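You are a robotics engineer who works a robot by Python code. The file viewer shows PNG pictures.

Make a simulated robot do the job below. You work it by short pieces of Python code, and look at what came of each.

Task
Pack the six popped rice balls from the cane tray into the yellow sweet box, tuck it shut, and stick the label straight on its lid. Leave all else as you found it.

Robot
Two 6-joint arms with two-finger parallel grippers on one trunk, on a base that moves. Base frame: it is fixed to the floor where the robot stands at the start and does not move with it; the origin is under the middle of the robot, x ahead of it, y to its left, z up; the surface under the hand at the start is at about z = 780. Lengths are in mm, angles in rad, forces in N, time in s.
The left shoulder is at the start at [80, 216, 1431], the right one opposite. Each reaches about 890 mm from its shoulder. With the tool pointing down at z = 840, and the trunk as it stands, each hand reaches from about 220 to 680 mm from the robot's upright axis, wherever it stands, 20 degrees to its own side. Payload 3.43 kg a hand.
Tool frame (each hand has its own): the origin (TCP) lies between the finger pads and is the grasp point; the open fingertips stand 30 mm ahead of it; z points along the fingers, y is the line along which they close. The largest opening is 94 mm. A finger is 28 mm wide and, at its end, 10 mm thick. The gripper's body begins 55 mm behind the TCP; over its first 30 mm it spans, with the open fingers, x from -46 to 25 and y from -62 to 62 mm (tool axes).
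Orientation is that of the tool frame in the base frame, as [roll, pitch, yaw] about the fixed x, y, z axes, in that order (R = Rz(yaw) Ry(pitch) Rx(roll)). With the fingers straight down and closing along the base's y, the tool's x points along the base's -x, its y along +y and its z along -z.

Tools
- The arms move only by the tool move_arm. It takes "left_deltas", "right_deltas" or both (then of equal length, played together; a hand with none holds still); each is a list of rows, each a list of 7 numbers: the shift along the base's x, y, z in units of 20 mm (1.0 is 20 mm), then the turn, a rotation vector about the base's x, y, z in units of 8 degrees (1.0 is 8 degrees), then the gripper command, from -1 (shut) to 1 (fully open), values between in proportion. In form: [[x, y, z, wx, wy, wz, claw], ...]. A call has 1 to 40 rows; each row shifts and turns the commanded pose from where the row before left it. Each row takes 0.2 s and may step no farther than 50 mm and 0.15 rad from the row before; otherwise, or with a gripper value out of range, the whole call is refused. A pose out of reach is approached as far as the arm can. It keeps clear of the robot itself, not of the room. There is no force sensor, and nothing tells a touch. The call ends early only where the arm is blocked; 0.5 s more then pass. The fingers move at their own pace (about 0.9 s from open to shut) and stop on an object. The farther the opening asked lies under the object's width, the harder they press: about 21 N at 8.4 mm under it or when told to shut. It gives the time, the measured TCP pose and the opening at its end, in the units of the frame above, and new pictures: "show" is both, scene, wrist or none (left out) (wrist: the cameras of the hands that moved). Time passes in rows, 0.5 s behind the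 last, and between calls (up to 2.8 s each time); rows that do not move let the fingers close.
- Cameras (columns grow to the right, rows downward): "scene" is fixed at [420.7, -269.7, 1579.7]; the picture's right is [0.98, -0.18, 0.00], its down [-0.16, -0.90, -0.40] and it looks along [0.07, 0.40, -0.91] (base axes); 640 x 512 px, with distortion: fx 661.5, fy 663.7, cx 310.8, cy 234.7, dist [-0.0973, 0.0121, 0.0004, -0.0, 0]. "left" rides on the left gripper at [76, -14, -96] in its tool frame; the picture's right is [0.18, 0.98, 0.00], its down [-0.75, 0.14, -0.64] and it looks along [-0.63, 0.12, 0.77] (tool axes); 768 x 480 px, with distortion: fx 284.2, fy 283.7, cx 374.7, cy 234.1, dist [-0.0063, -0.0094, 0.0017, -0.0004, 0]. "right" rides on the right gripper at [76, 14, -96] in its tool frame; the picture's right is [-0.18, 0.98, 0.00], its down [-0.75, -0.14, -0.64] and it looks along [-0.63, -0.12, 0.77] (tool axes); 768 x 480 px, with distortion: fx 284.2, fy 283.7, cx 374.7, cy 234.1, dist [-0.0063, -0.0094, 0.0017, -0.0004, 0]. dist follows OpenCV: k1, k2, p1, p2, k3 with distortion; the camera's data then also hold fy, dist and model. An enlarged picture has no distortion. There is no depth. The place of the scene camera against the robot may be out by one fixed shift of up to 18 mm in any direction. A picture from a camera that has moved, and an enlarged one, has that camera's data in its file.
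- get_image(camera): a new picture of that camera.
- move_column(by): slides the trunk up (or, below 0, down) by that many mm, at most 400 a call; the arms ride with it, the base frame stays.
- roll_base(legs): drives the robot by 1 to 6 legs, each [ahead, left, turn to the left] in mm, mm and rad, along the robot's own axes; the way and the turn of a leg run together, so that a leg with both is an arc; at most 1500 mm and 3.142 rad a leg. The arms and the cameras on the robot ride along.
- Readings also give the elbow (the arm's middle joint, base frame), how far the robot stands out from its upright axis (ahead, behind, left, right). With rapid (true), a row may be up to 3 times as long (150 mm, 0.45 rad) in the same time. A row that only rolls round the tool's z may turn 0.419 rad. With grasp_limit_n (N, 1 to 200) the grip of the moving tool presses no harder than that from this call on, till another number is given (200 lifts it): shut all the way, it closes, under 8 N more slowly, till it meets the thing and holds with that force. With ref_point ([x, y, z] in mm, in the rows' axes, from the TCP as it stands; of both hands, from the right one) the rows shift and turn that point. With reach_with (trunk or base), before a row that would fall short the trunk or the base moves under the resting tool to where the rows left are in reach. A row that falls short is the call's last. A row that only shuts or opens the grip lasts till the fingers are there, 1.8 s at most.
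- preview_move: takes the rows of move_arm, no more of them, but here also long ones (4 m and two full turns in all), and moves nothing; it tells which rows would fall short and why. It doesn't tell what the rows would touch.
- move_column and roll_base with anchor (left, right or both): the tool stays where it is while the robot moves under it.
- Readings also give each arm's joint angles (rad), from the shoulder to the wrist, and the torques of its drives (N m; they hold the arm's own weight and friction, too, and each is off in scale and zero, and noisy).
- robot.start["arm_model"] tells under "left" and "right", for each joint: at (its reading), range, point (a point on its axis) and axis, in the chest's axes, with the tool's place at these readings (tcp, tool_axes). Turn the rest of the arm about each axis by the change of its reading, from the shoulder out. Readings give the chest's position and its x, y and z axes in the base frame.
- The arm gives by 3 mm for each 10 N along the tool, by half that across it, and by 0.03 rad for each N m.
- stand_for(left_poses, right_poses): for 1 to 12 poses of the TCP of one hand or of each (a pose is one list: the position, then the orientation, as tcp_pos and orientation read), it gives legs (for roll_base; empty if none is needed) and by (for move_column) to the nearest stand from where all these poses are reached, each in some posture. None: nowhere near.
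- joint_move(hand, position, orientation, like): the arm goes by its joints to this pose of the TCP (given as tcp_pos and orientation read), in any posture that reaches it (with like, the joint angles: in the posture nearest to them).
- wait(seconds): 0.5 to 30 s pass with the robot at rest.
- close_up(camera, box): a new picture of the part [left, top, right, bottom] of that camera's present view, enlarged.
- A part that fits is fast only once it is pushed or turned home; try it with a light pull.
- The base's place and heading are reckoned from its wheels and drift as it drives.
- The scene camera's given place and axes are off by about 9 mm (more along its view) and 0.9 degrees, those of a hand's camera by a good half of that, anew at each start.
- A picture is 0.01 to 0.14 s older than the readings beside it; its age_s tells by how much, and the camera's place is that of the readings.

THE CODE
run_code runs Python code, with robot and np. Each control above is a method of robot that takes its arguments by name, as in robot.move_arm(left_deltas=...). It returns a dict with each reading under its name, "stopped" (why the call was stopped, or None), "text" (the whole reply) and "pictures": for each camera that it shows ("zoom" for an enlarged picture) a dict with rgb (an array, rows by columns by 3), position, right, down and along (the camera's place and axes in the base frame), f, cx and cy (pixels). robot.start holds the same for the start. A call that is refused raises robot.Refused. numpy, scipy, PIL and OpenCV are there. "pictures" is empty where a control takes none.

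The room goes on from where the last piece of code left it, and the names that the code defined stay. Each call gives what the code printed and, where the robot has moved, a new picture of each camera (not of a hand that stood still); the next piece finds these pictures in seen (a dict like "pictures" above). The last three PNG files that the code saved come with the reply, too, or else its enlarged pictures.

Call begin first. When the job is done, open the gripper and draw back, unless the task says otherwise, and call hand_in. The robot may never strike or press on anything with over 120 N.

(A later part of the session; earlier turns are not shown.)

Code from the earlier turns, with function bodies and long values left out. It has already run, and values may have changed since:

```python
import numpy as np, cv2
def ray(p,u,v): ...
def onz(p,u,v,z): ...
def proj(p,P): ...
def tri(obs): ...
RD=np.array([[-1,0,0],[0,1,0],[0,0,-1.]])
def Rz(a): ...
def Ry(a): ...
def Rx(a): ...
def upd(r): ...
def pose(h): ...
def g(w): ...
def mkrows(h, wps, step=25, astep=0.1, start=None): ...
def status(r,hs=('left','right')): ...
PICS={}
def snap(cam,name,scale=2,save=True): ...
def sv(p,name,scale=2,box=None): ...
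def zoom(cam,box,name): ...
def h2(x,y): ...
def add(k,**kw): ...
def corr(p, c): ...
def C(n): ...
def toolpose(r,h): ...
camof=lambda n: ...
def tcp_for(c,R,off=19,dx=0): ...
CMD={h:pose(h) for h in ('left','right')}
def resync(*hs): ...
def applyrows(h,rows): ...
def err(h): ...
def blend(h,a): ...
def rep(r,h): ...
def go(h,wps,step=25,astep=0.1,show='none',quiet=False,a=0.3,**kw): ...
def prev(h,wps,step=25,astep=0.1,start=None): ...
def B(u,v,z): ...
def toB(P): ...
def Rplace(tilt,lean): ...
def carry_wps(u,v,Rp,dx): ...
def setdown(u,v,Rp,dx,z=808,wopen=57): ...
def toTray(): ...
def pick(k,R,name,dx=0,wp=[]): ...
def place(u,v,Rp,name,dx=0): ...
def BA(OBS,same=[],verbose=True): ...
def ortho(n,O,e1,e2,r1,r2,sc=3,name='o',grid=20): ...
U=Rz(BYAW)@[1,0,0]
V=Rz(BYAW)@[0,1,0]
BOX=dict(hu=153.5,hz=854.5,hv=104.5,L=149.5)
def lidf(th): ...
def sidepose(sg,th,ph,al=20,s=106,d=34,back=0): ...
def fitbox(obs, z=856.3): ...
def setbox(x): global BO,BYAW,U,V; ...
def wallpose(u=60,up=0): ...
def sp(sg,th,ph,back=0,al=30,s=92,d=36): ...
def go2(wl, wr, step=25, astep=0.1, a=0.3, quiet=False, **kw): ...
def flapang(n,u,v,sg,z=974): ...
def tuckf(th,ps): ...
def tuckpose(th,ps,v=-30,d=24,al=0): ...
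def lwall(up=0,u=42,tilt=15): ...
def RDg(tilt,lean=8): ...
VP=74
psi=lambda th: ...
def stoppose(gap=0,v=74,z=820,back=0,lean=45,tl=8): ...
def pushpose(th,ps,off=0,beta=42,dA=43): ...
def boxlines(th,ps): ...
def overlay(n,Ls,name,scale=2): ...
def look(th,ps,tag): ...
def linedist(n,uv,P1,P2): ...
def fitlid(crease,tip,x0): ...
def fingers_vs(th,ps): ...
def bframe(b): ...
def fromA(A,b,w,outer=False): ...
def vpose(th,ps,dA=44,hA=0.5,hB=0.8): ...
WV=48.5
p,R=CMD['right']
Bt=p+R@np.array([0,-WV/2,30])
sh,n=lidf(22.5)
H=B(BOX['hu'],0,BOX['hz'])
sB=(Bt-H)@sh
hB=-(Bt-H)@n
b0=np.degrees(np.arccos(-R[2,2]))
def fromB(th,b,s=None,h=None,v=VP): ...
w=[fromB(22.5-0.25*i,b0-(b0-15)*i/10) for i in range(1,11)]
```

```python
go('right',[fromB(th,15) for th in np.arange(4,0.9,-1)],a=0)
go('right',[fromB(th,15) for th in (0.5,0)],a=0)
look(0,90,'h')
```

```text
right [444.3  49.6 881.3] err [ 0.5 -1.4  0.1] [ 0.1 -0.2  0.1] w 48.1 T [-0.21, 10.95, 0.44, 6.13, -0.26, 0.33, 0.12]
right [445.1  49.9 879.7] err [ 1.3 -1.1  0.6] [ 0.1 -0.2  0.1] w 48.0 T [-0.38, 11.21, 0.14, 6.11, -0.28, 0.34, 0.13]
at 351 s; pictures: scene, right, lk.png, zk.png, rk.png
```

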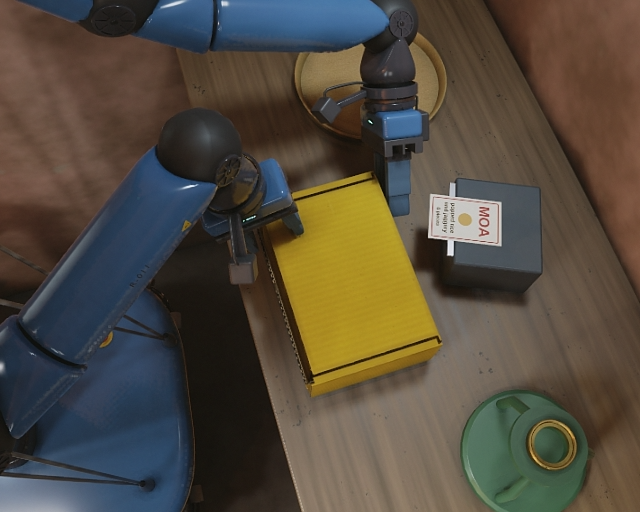

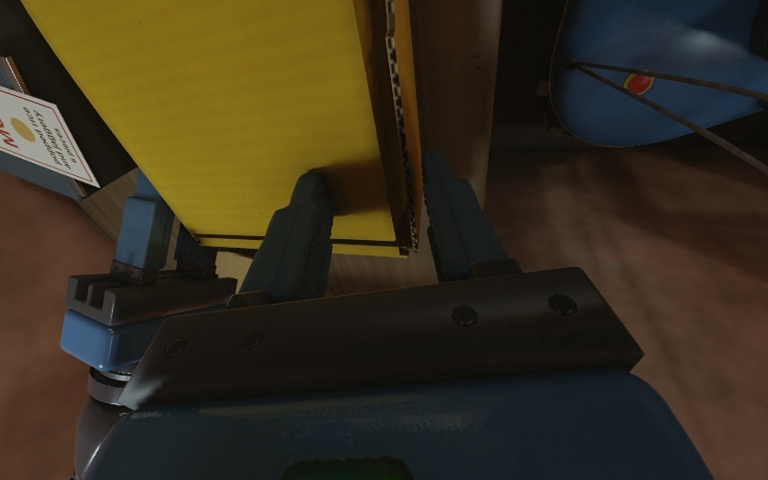

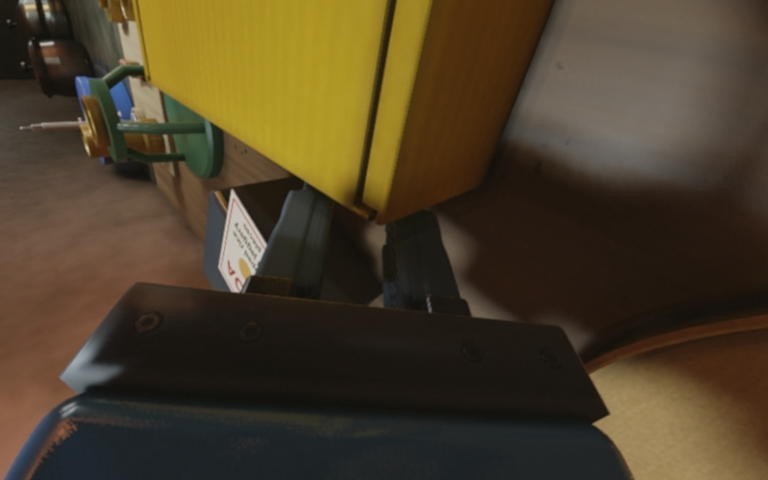

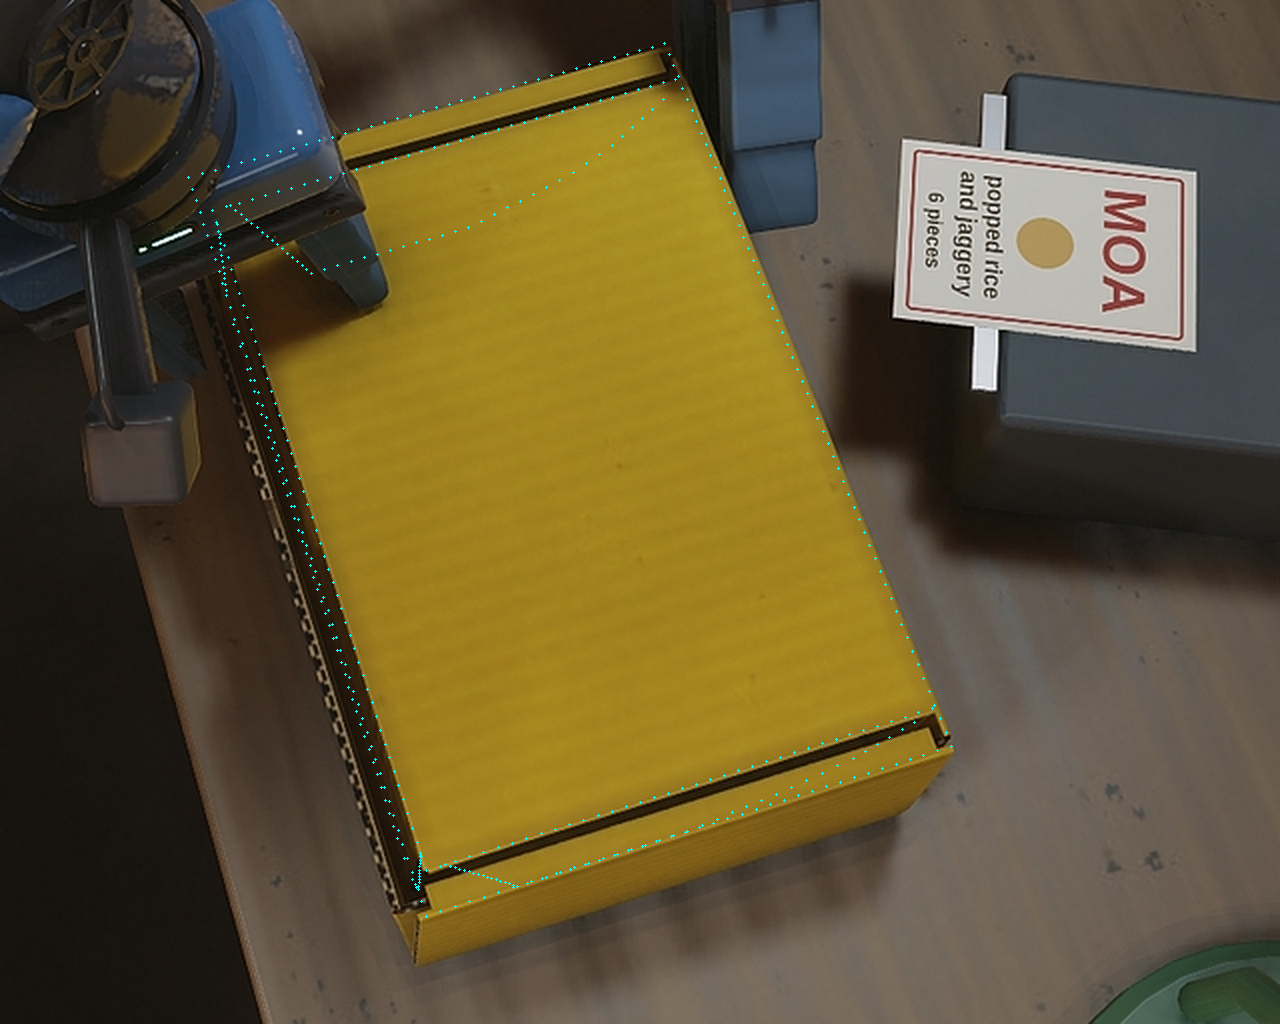

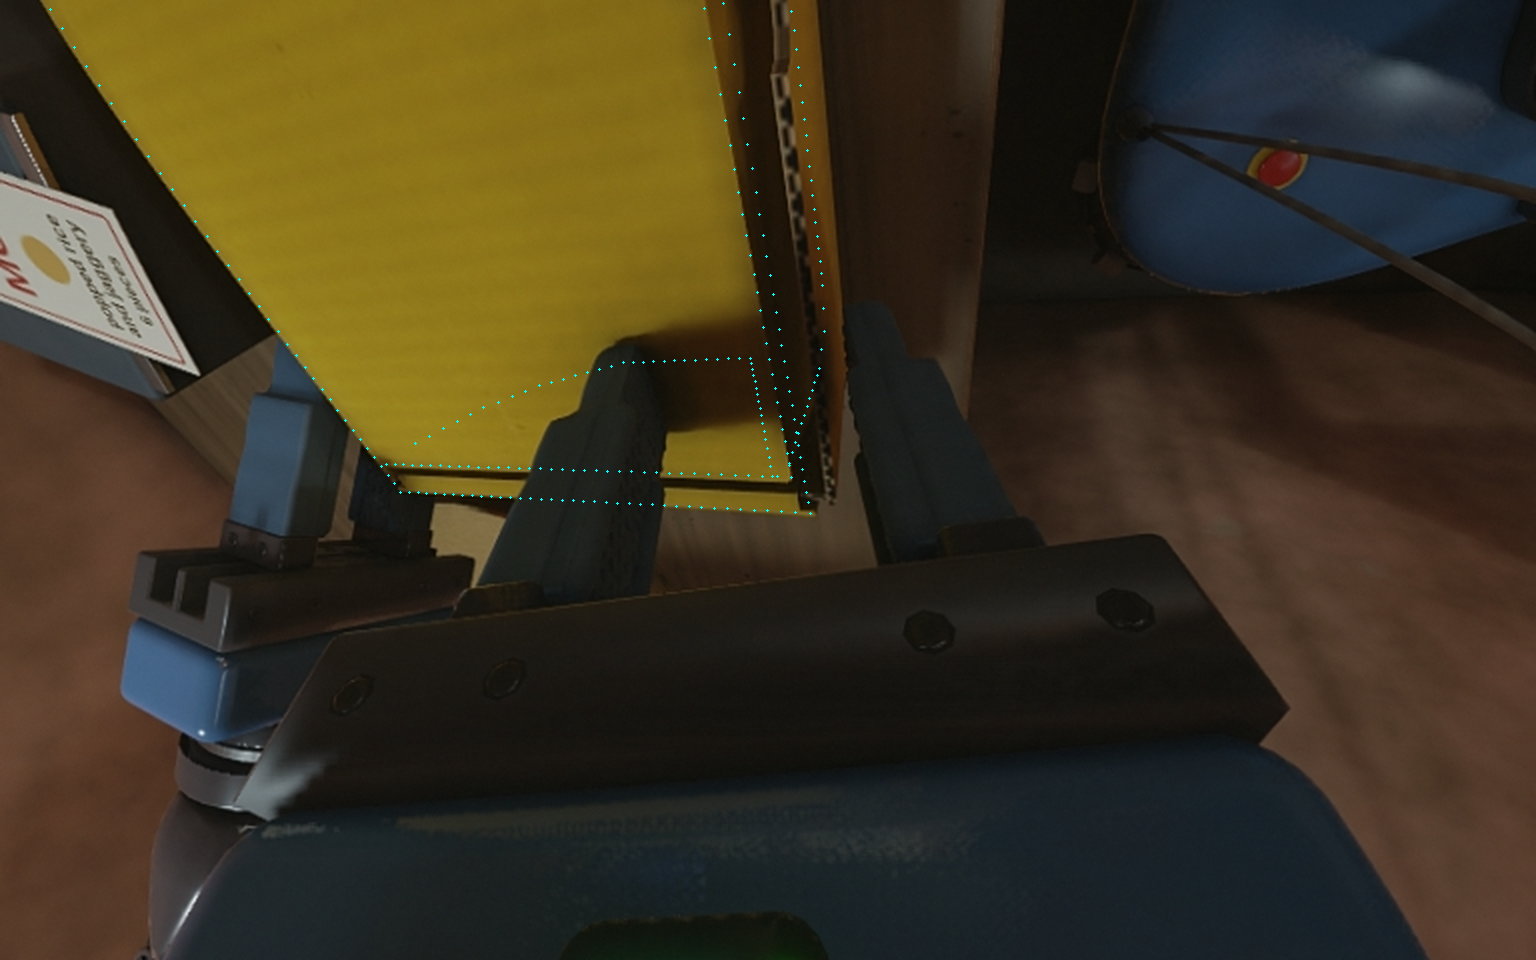

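```python
go('right',[fromB(th,15) for th in (-0.4,-0.8)],a=0)
snap('left','l40',scale=1)
p_,R_=fromB(0,15)
go('right',[(p_+[0,0,14],R_)],step=2.5,a=0)
upd(robot.wait(seconds=2))
look(0,90,'i')
```

```text
right [444.4  49.  878.3] err [ 0.6 -2.   0.8] [ 0.1 -0.2  0.1] w 48.0 T [-0.06, 11.11, -0.01, 6.01, -0.26, 0.39, 0.14]
right [444.6  50.8 893.5] err [ 0.8 -0.2  0.4] [ 0.1 -0.2  0.1] w 48.0 T [-0.11, 12.88, 0.3, 6.96, -0.29, 0.31, 0.1]
at 356 s; pictures: scene, right, lk.png, zk.png, rk.png
```

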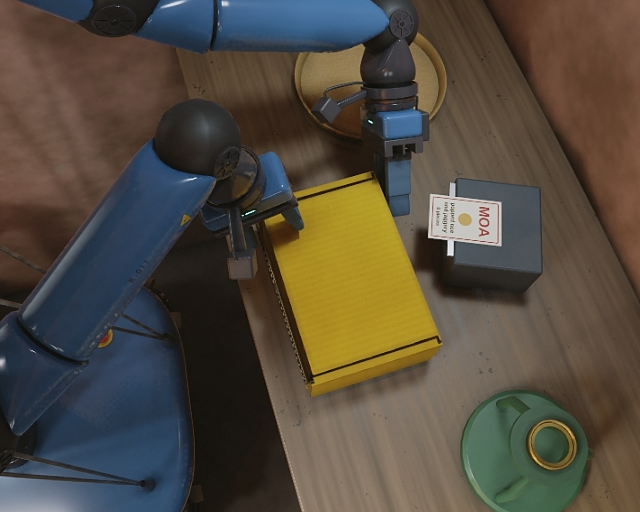

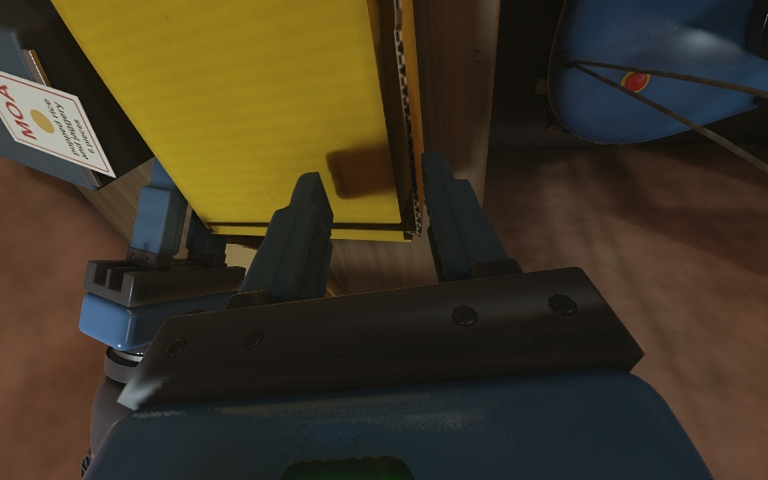

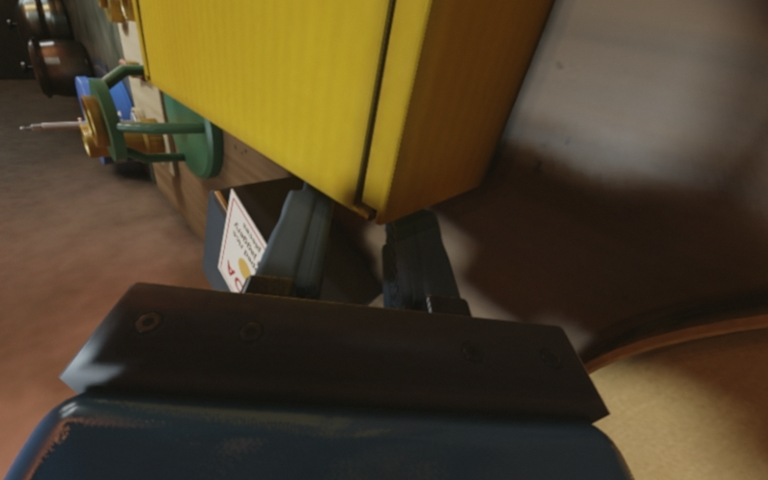

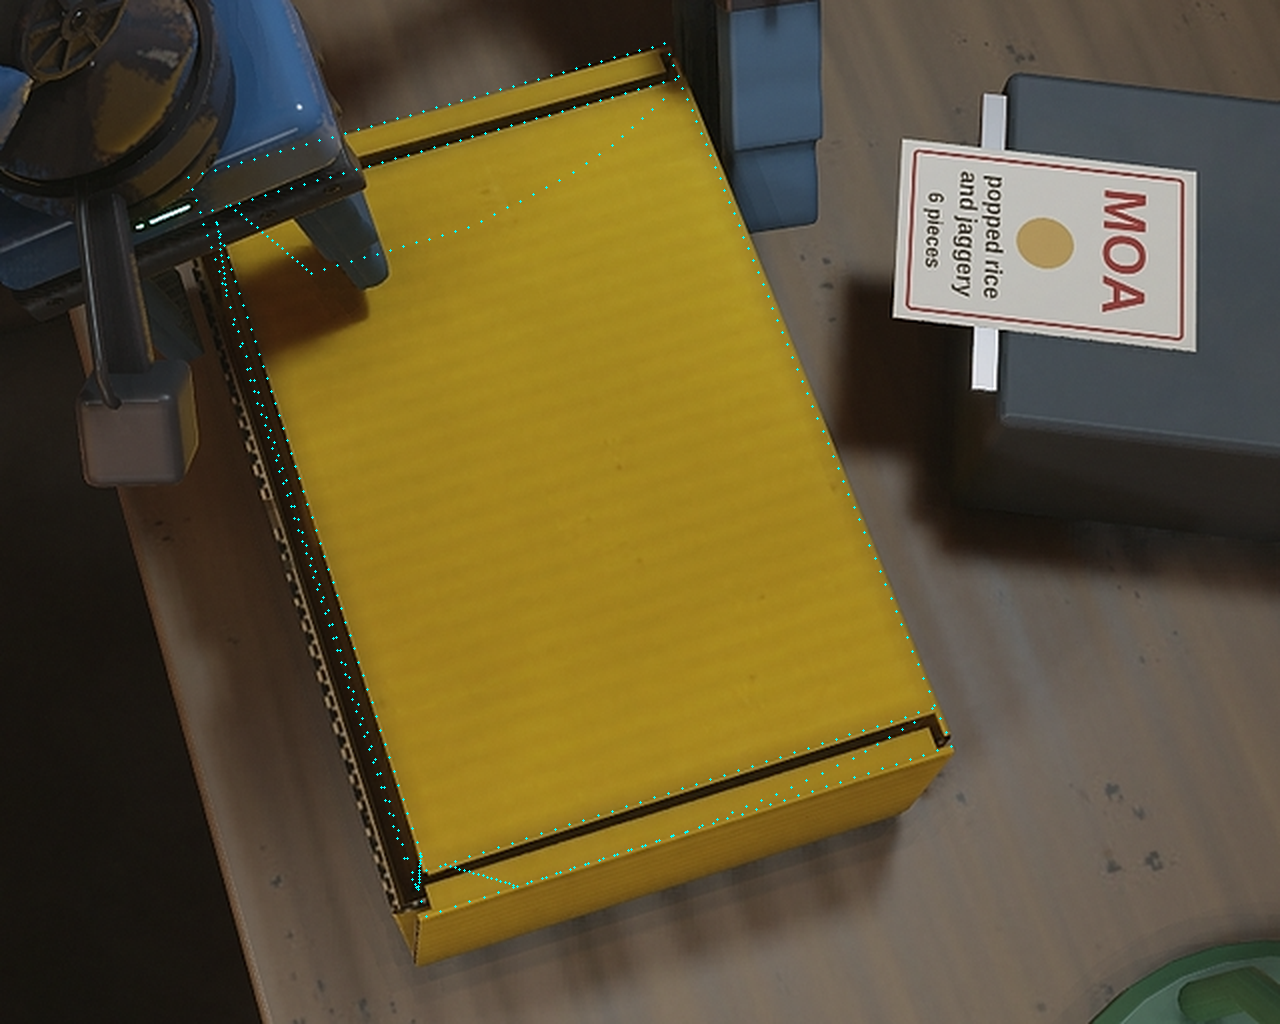

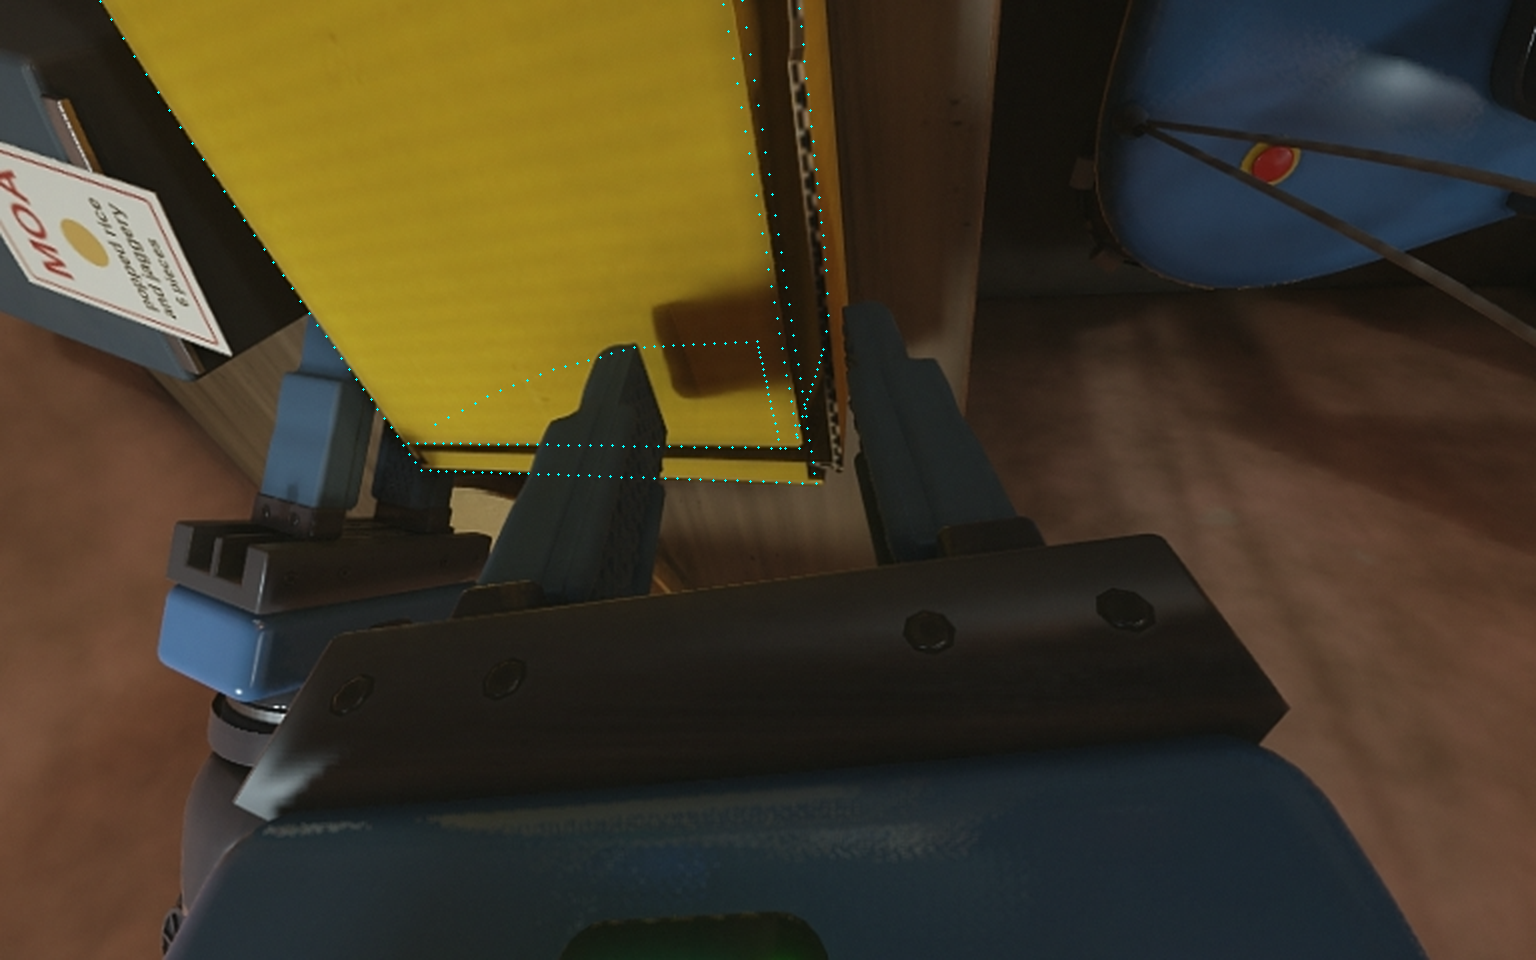

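```python
A0=B(-12,VP,846.5)
go('right',[fromA(A0,15,48)],step=3,a=0.3)
for u in (-6,-3,-0.5):
    go('right',[fromA(B(u,VP,846.5),15,48)],step=1.5,a=0)
PICS['zk']=robot.close_up(camera='scene',box=[240,160,490,410])['pictures']['zoom']; overlay('zk',boxlines(0,90),'zk1')
go('right',[fromA(B(-12,VP,846.5),15,48)],step=2,a=0)
upd(robot.wait(seconds=1))
PICS['zk']=robot.close_up(camera='scene',box=[240,160,490,410])['pictures']['zoom']; overlay('zk',boxlines(0,90),'zk2')
```

```text
right [442.6  49.8 881.7] err [ 0.4 -1.   0. ] [-0.  -0.2  0.1] w 48.0 T [-0.19, 12.25, 0.19, 6.87, -0.28, 0.34, 0.09]
right [448.2  50.8 881.4] err [ 0.  -0.8 -0.3] [ 0.1 -0.2  0.1] w 48.1 T [-0.57, 12.59, 0.25, 6.65, -0.4, 0.42, 0.18]
right [450.4  51.2 880.7] err [-0.7 -0.7 -1. ] [-0.2  0.3 -0. ] w 49.0 T [-0.61, 14.39, 0.38, 7.38, -0.54, 0.79, 0.12]
right [453.4  53.2 880.4] err [-0.2  1.  -1.3] [-0.2  0.4 -0. ] w 49.5 T [0.76, 15.04, -0.15, 7.19, -0.86, 1.13, 0.06]
right [442.6  50.3 880.3] err [ 0.4 -0.5 -1.4] [-0.1  0.1  0.1] w 48.1 T [-0.39, 11.8, 0.2, 6.89, -0.29, 0.33, 0.13]
at 362 s; pictures: scene, right, zk1.png, zk2.png
```

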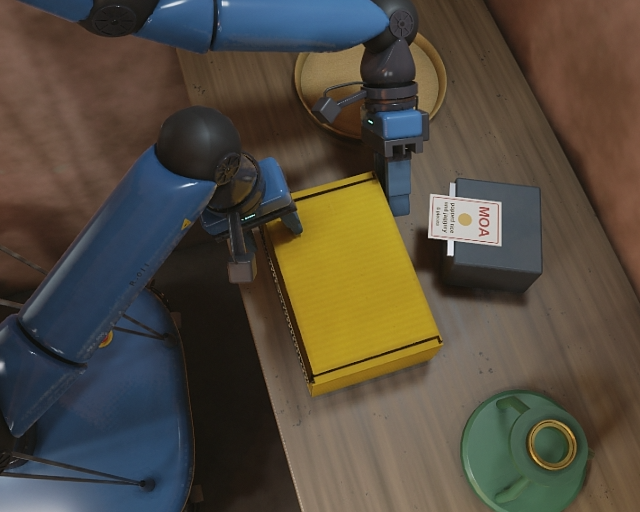

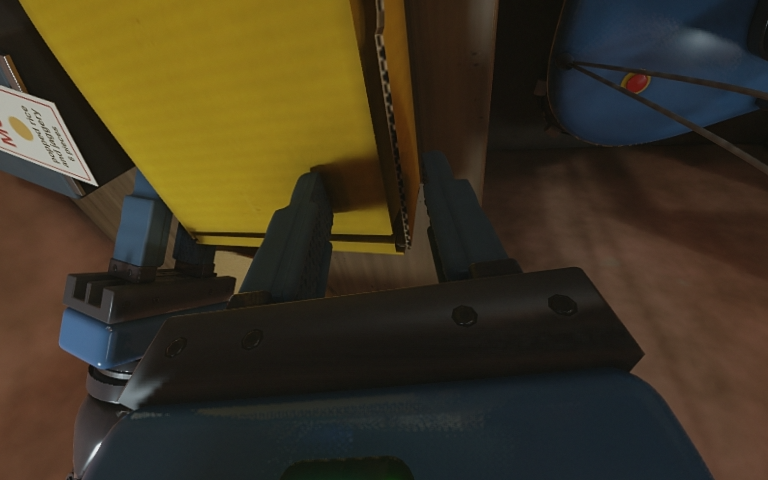

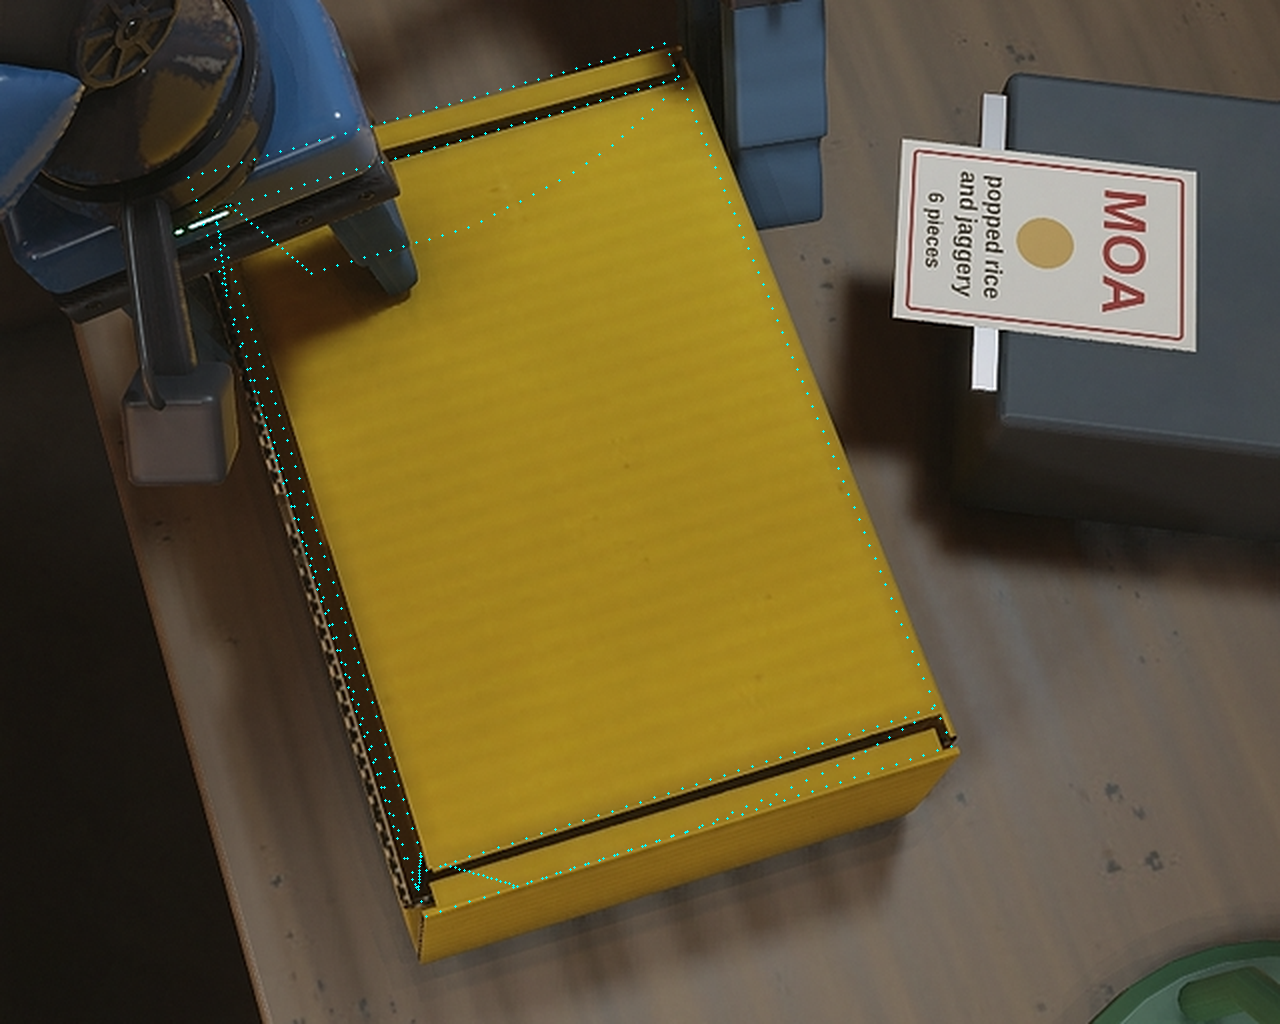

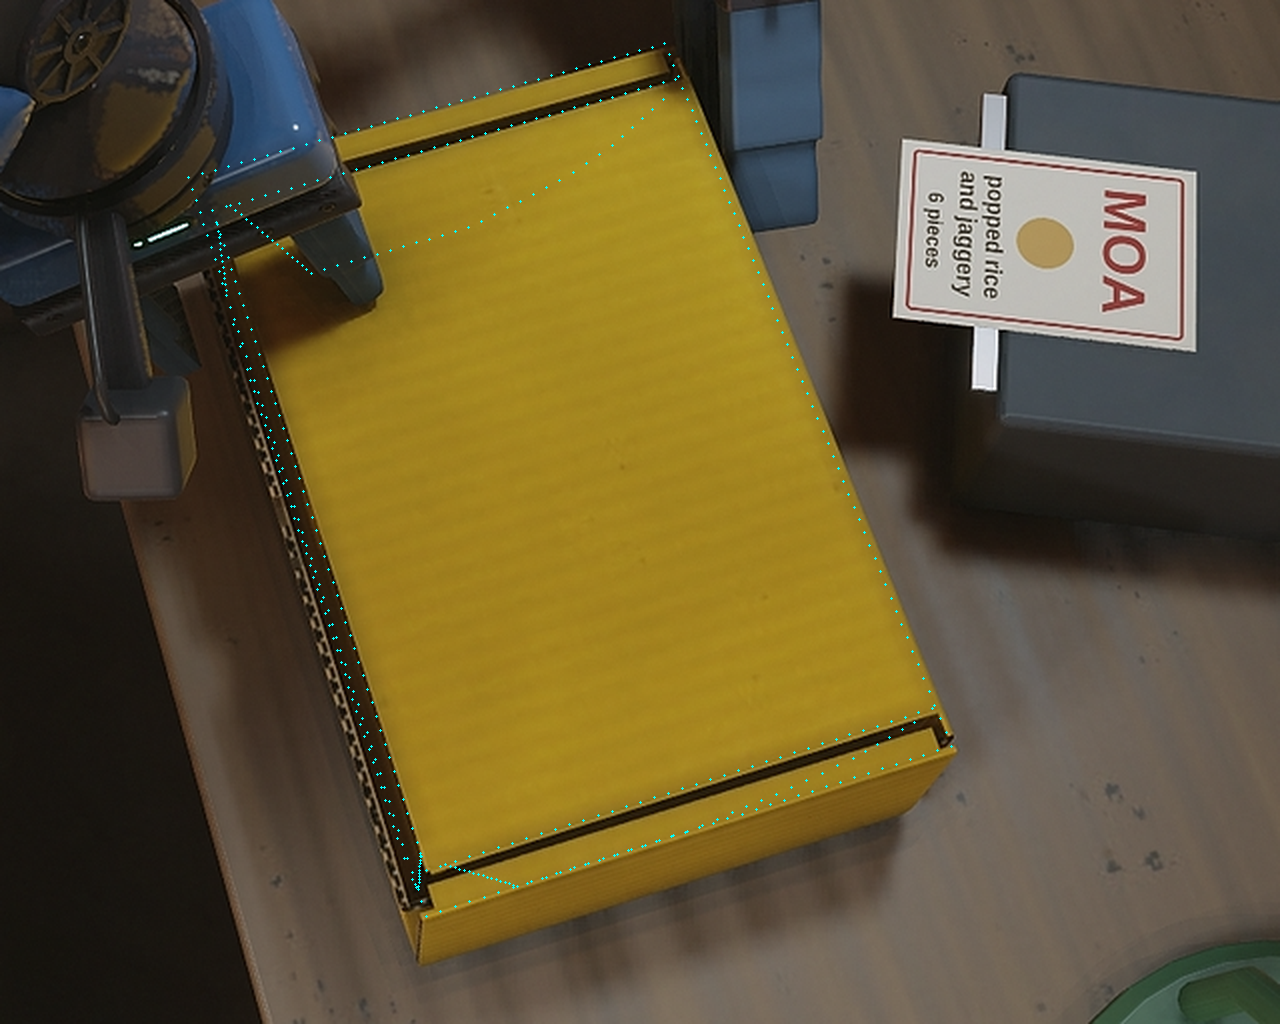

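```python
go('right',[fromA(B(-2,VP,847.5),15,48)],step=2,a=0)
for u in (-0.5,1,2.5,4,5.5):
    r=go('right',[fromA(B(u,VP,847.5),15,48)],step=1.0,a=0)
    if r['right_joint torques'][5]>1.55: break
PICS['zk']=robot.close_up(camera='scene',box=[240,160,490,410])['pictures']['zoom']; overlay('zk',boxlines(0,90),'zk1')
go('right',[fromA(B(-12,VP,847.5),15,48)],step=2,a=0)
upd(robot.wait(seconds=1))
PICS['zk']=robot.close_up(camera='scene',box=[240,160,490,410])['pictures']['zoom']; overlay('zk',boxlines(0,90),'zk2')
```

```text
right [451.6  52.3 883. ] err [-0.5  0.2  0.3] [-0.3  0.3 -0.1] w 49.1 T [-0.17, 13.95, 0.29, 6.87, -0.56, 0.91, 0.15]
right [452.7  51.7 882.9] err [-0.9 -0.5  0.2] [-0.3  0.3  0.1] w 49.3 T [0.51, 15.08, 0.28, 7.44, -0.78, 1.2, 0.12]
right [453.6  52.7 882.9] err [-1.5  0.3  0.2] [-0.2  0.3 -0.1] w 49.3 T [1.35, 14.19, 0.19, 6.69, -0.95, 1.03, 0.02]
right [455.5  53.4 882.6] err [-1.1  0.8 -0.1] [-0.2  0.5  0.1] w 49.4 T [0.9, 14.41, 0.39, 7.03, -0.88, 1.19, 0.03]
right [456.8  52.8 882. ] err [-1.3 -0.  -0.7] [-0.2  0.6  0.1] w 49.4 T [0.74, 15.14, 0.18, 6.67, -0.89, 1.31, 0.09]
right [458.3  52.5 882.3] err [-1.3 -0.5 -0.4] [-0.2  0.6  0.1] w 49.5 T [0.89, 15.27, 0.18, 6.86, -0.89, 1.43, 0.06]
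right [443.1  50.8 882.5] err [ 0.9 -0.  -0.2] [-0.2  0.   0.1] w 48.3 T [-0.44, 11.92, 0.18, 6.78, -0.33, 0.32, 0.16]
at 370 s; pictures: scene, zk1.png, zk2.png
```

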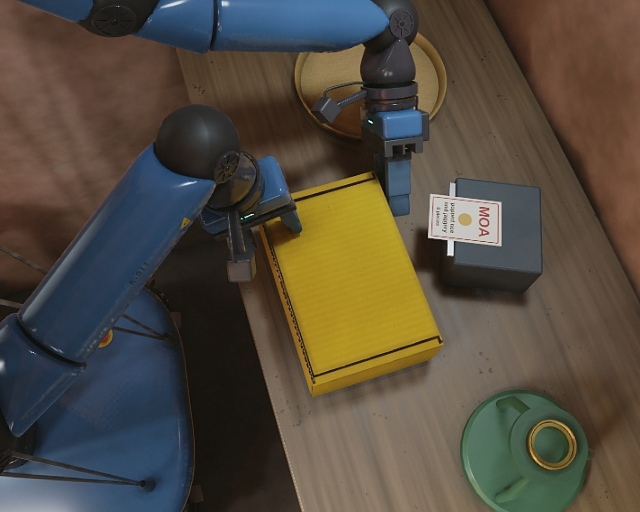

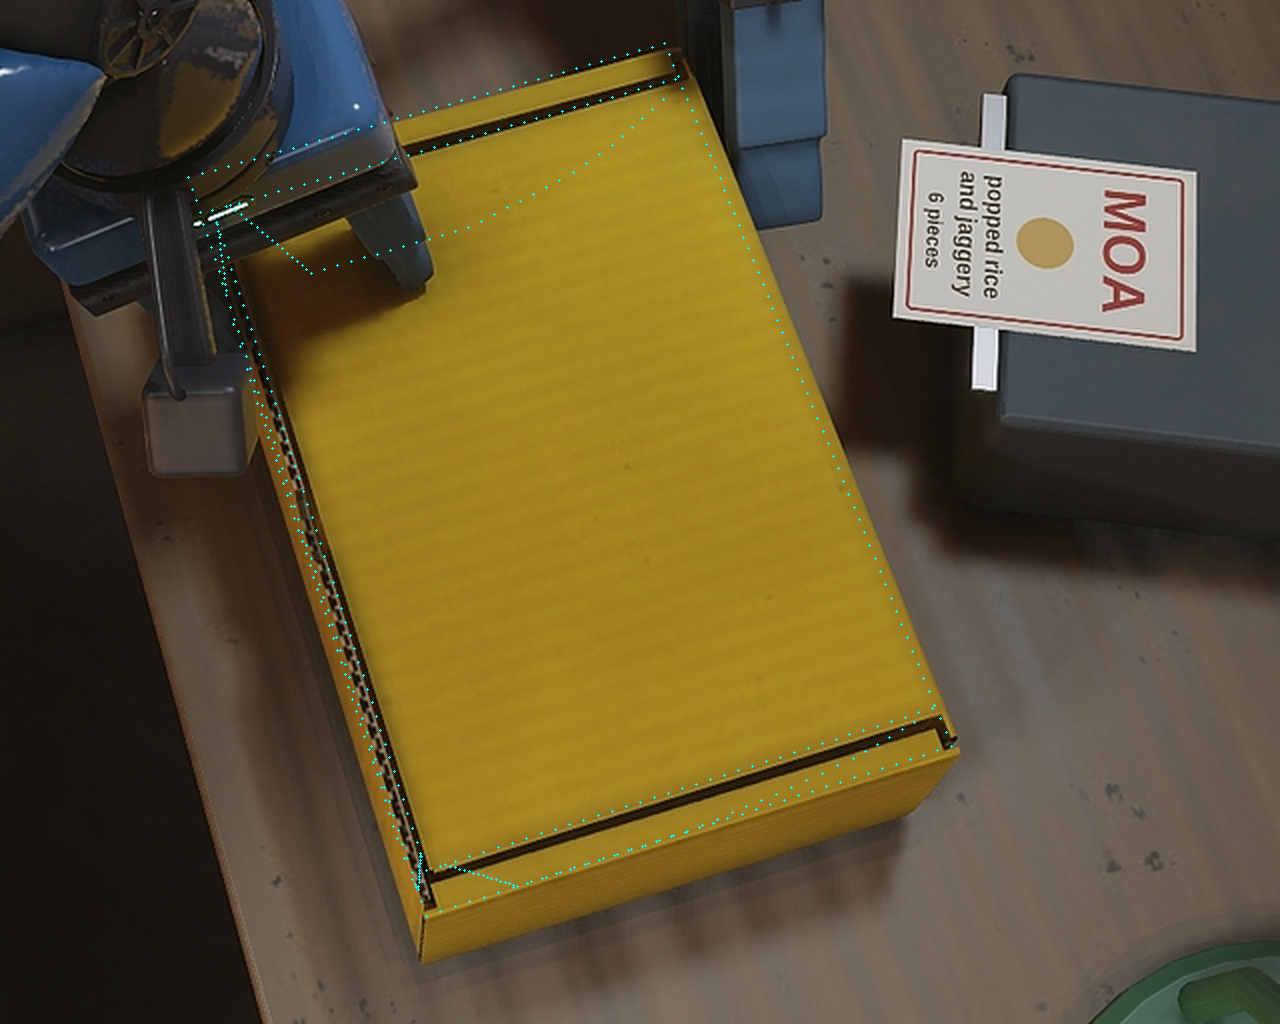

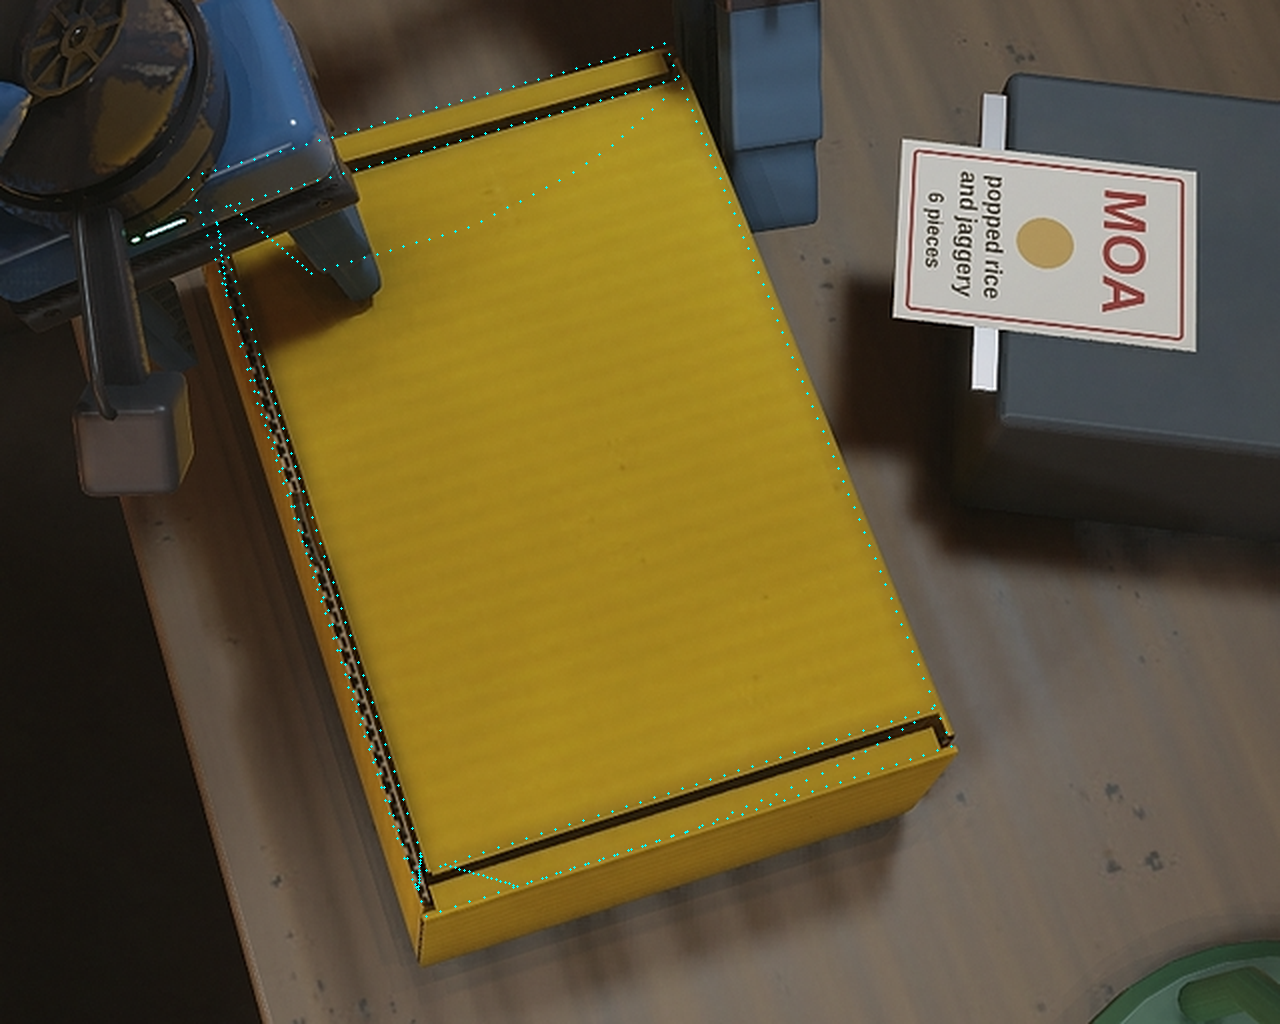

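```python
p_,R_=CMD['right']
go('right',[(p_+[0,0,50]-U*5,R_),(B(0,-200,1010),Rz(30)@Ry(-30)@RD)])
PICS['zlab']=PICS['zk']
LO={'NL':[('zlab',*h2(903,139)),('l24',*h2(840,294)),('l5',*h2(592,511)),('l27',419,134),('r4',351,192)],
'TL':[('zlab',*h2(1197,171)),('l24',*h2(959,367)),('l5',*h2(696,571)),('l27',473,168),('r4',285,189)],
'TR':[('zlab',*h2(1196,352)),('l24',*h2(884,414)),('l27',436,188),('r4',283,163)],
'NR':[('zlab',*h2(893,317)),('l24',*h2(771,358)),('l5',*h2(544,556)),('l27',384,160),('r4',359,168)]}
LAB={}
for k,o in LO.items():
    LAB[k],e=tri([(C(n),u,v) for n,u,v in o]); print(k,LAB[k],e)
ax=(LAB['TL']+LAB['TR']-LAB['NL']-LAB['NR'])/2; print('len',np.linalg.norm(ax),'yaw',np.degrees(np.arctan2(ax[1],ax[0])),'wid',np.linalg.norm(LAB['NL']-LAB['NR']),np.linalg.norm(LAB['TL']-LAB['TR']))
print('strip',[onz(C('zlab'),*h2(u,v),851) for u,v in [(984,94),(1006,96),(997,390),(972,388)]])
zoom('scene',[240,150,560,410],'z14'); zoom('left',[170,150,330,310],'lz1')
go('right',[(None,None,-1,1),(None,None,-1,2)])
```

```text
right [ 472.  -223.1 1008.5] err [-0.7 -1.6 -1.5] [0.2 0.1 0.1] w 48.3 T [-0.55, 9.2, 0.22, 6.08, 0.15, 0.66, 0.16]
NL [651.9  67.9 853.9] [0.6, 2.0, 1.1, 1.0, 2.6]
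TL [737.6  40.4 853.9] [0.3, 2.4, 0.3, 1.4, 1.3]
TR [720.  -17.1 854.1] [0.9, 1.2, 1.2, 1.3]
NR [634.   10.4 853.9] [0.7, 1.8, 0.6, 2.2, 2.1]
len 90.13258528193695 yaw -17.732506387173917 wid 60.24847706267635 60.13224915952163
strip [array([681.5,  79.2, 851. ]), array([688.1,  77.2, 851. ]), array([658.5, -17.5, 851. ]), array([651.4, -15.5, 851. ])]
right [ 472.5 -223.  1008.6] err [ 0.  -1.  -0.9] [0.1 0.1 0.1] w 0.3 T [-0.3, 8.91, 0.3, 6.27, 0.21, 0.55, 0.13]
at 376 s; pictures: scene, right, z14.png, lz1.png
```

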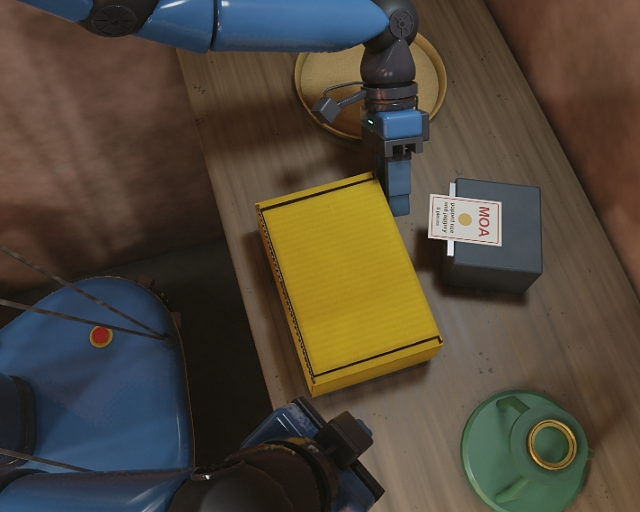

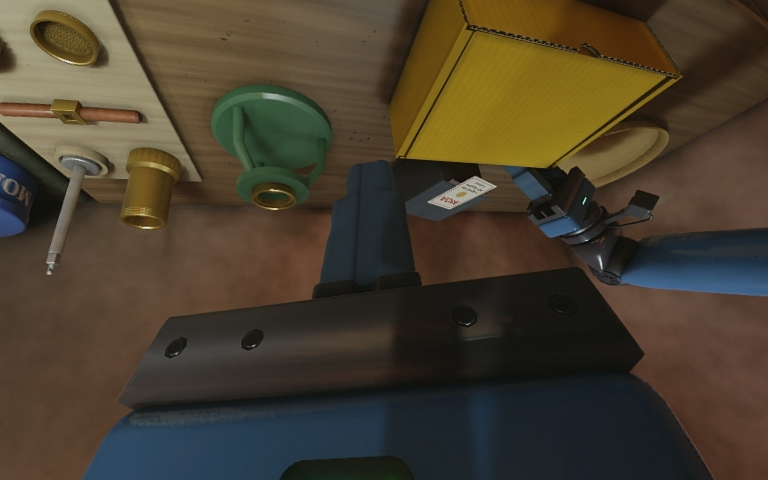

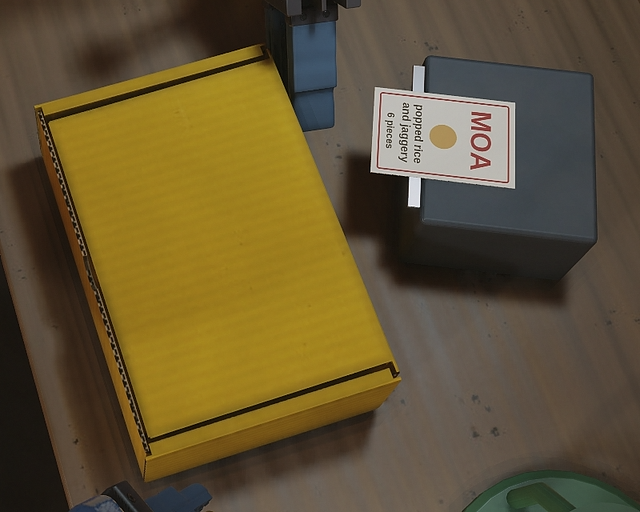

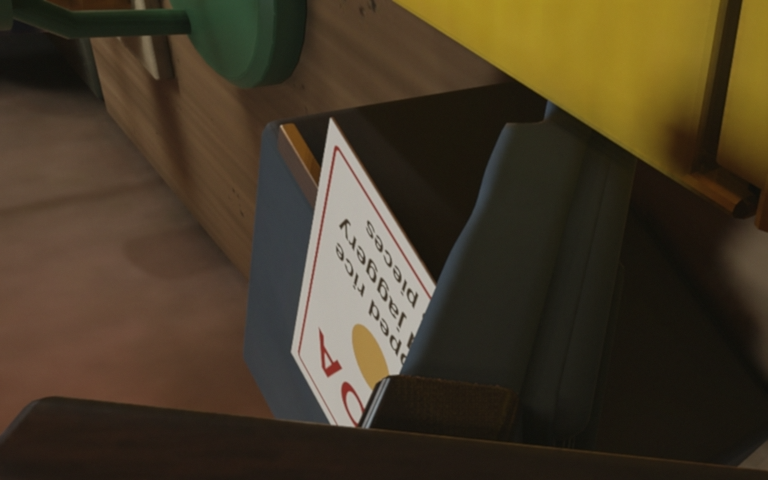

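```python
p_,R_=CMD['left']
w=[(p_-U*30*(1-np.cos(np.pi*k/20))/2,R_,None,1) for k in range(1,21)]
go('left',w,a=0)
p2=p_-U*22
go('left',[(p2,R_),(p2-R_[:,2]*100,R_)],step=15)
go('left',[([540,230,960],Rz(-40)@Ry(-15)@RD)])
zoom('scene',[215,150,555,422],'z15'); snap('left','l41');
```

```text
left [580.2  88.  838.7] err [-0.5  0.4 -0.4] [ 0.  -0.2 -0. ] w 27.8 T [-0.44, 17.12, -0.54, 6.29, 0.68, -0.14, -0.04]
left [592.6 159.2 907.3] err [-1.2 -0.6 -2. ] [ 0.  -0.2 -0. ] w 27.8 T [-0.48, 17.49, -0.7, 6.7, 0.68, 0.02, -0.07]
left [539.7 231.1 961.5] err [-0.3  1.1  1.5] [-0.1 -0.1  0.1] w 27.8 T [0.01, 12.77, -0.46, 7.02, 0.16, 0.46, -0.03]
at 384 s; pictures: scene, left, z15.png, l41.png
```

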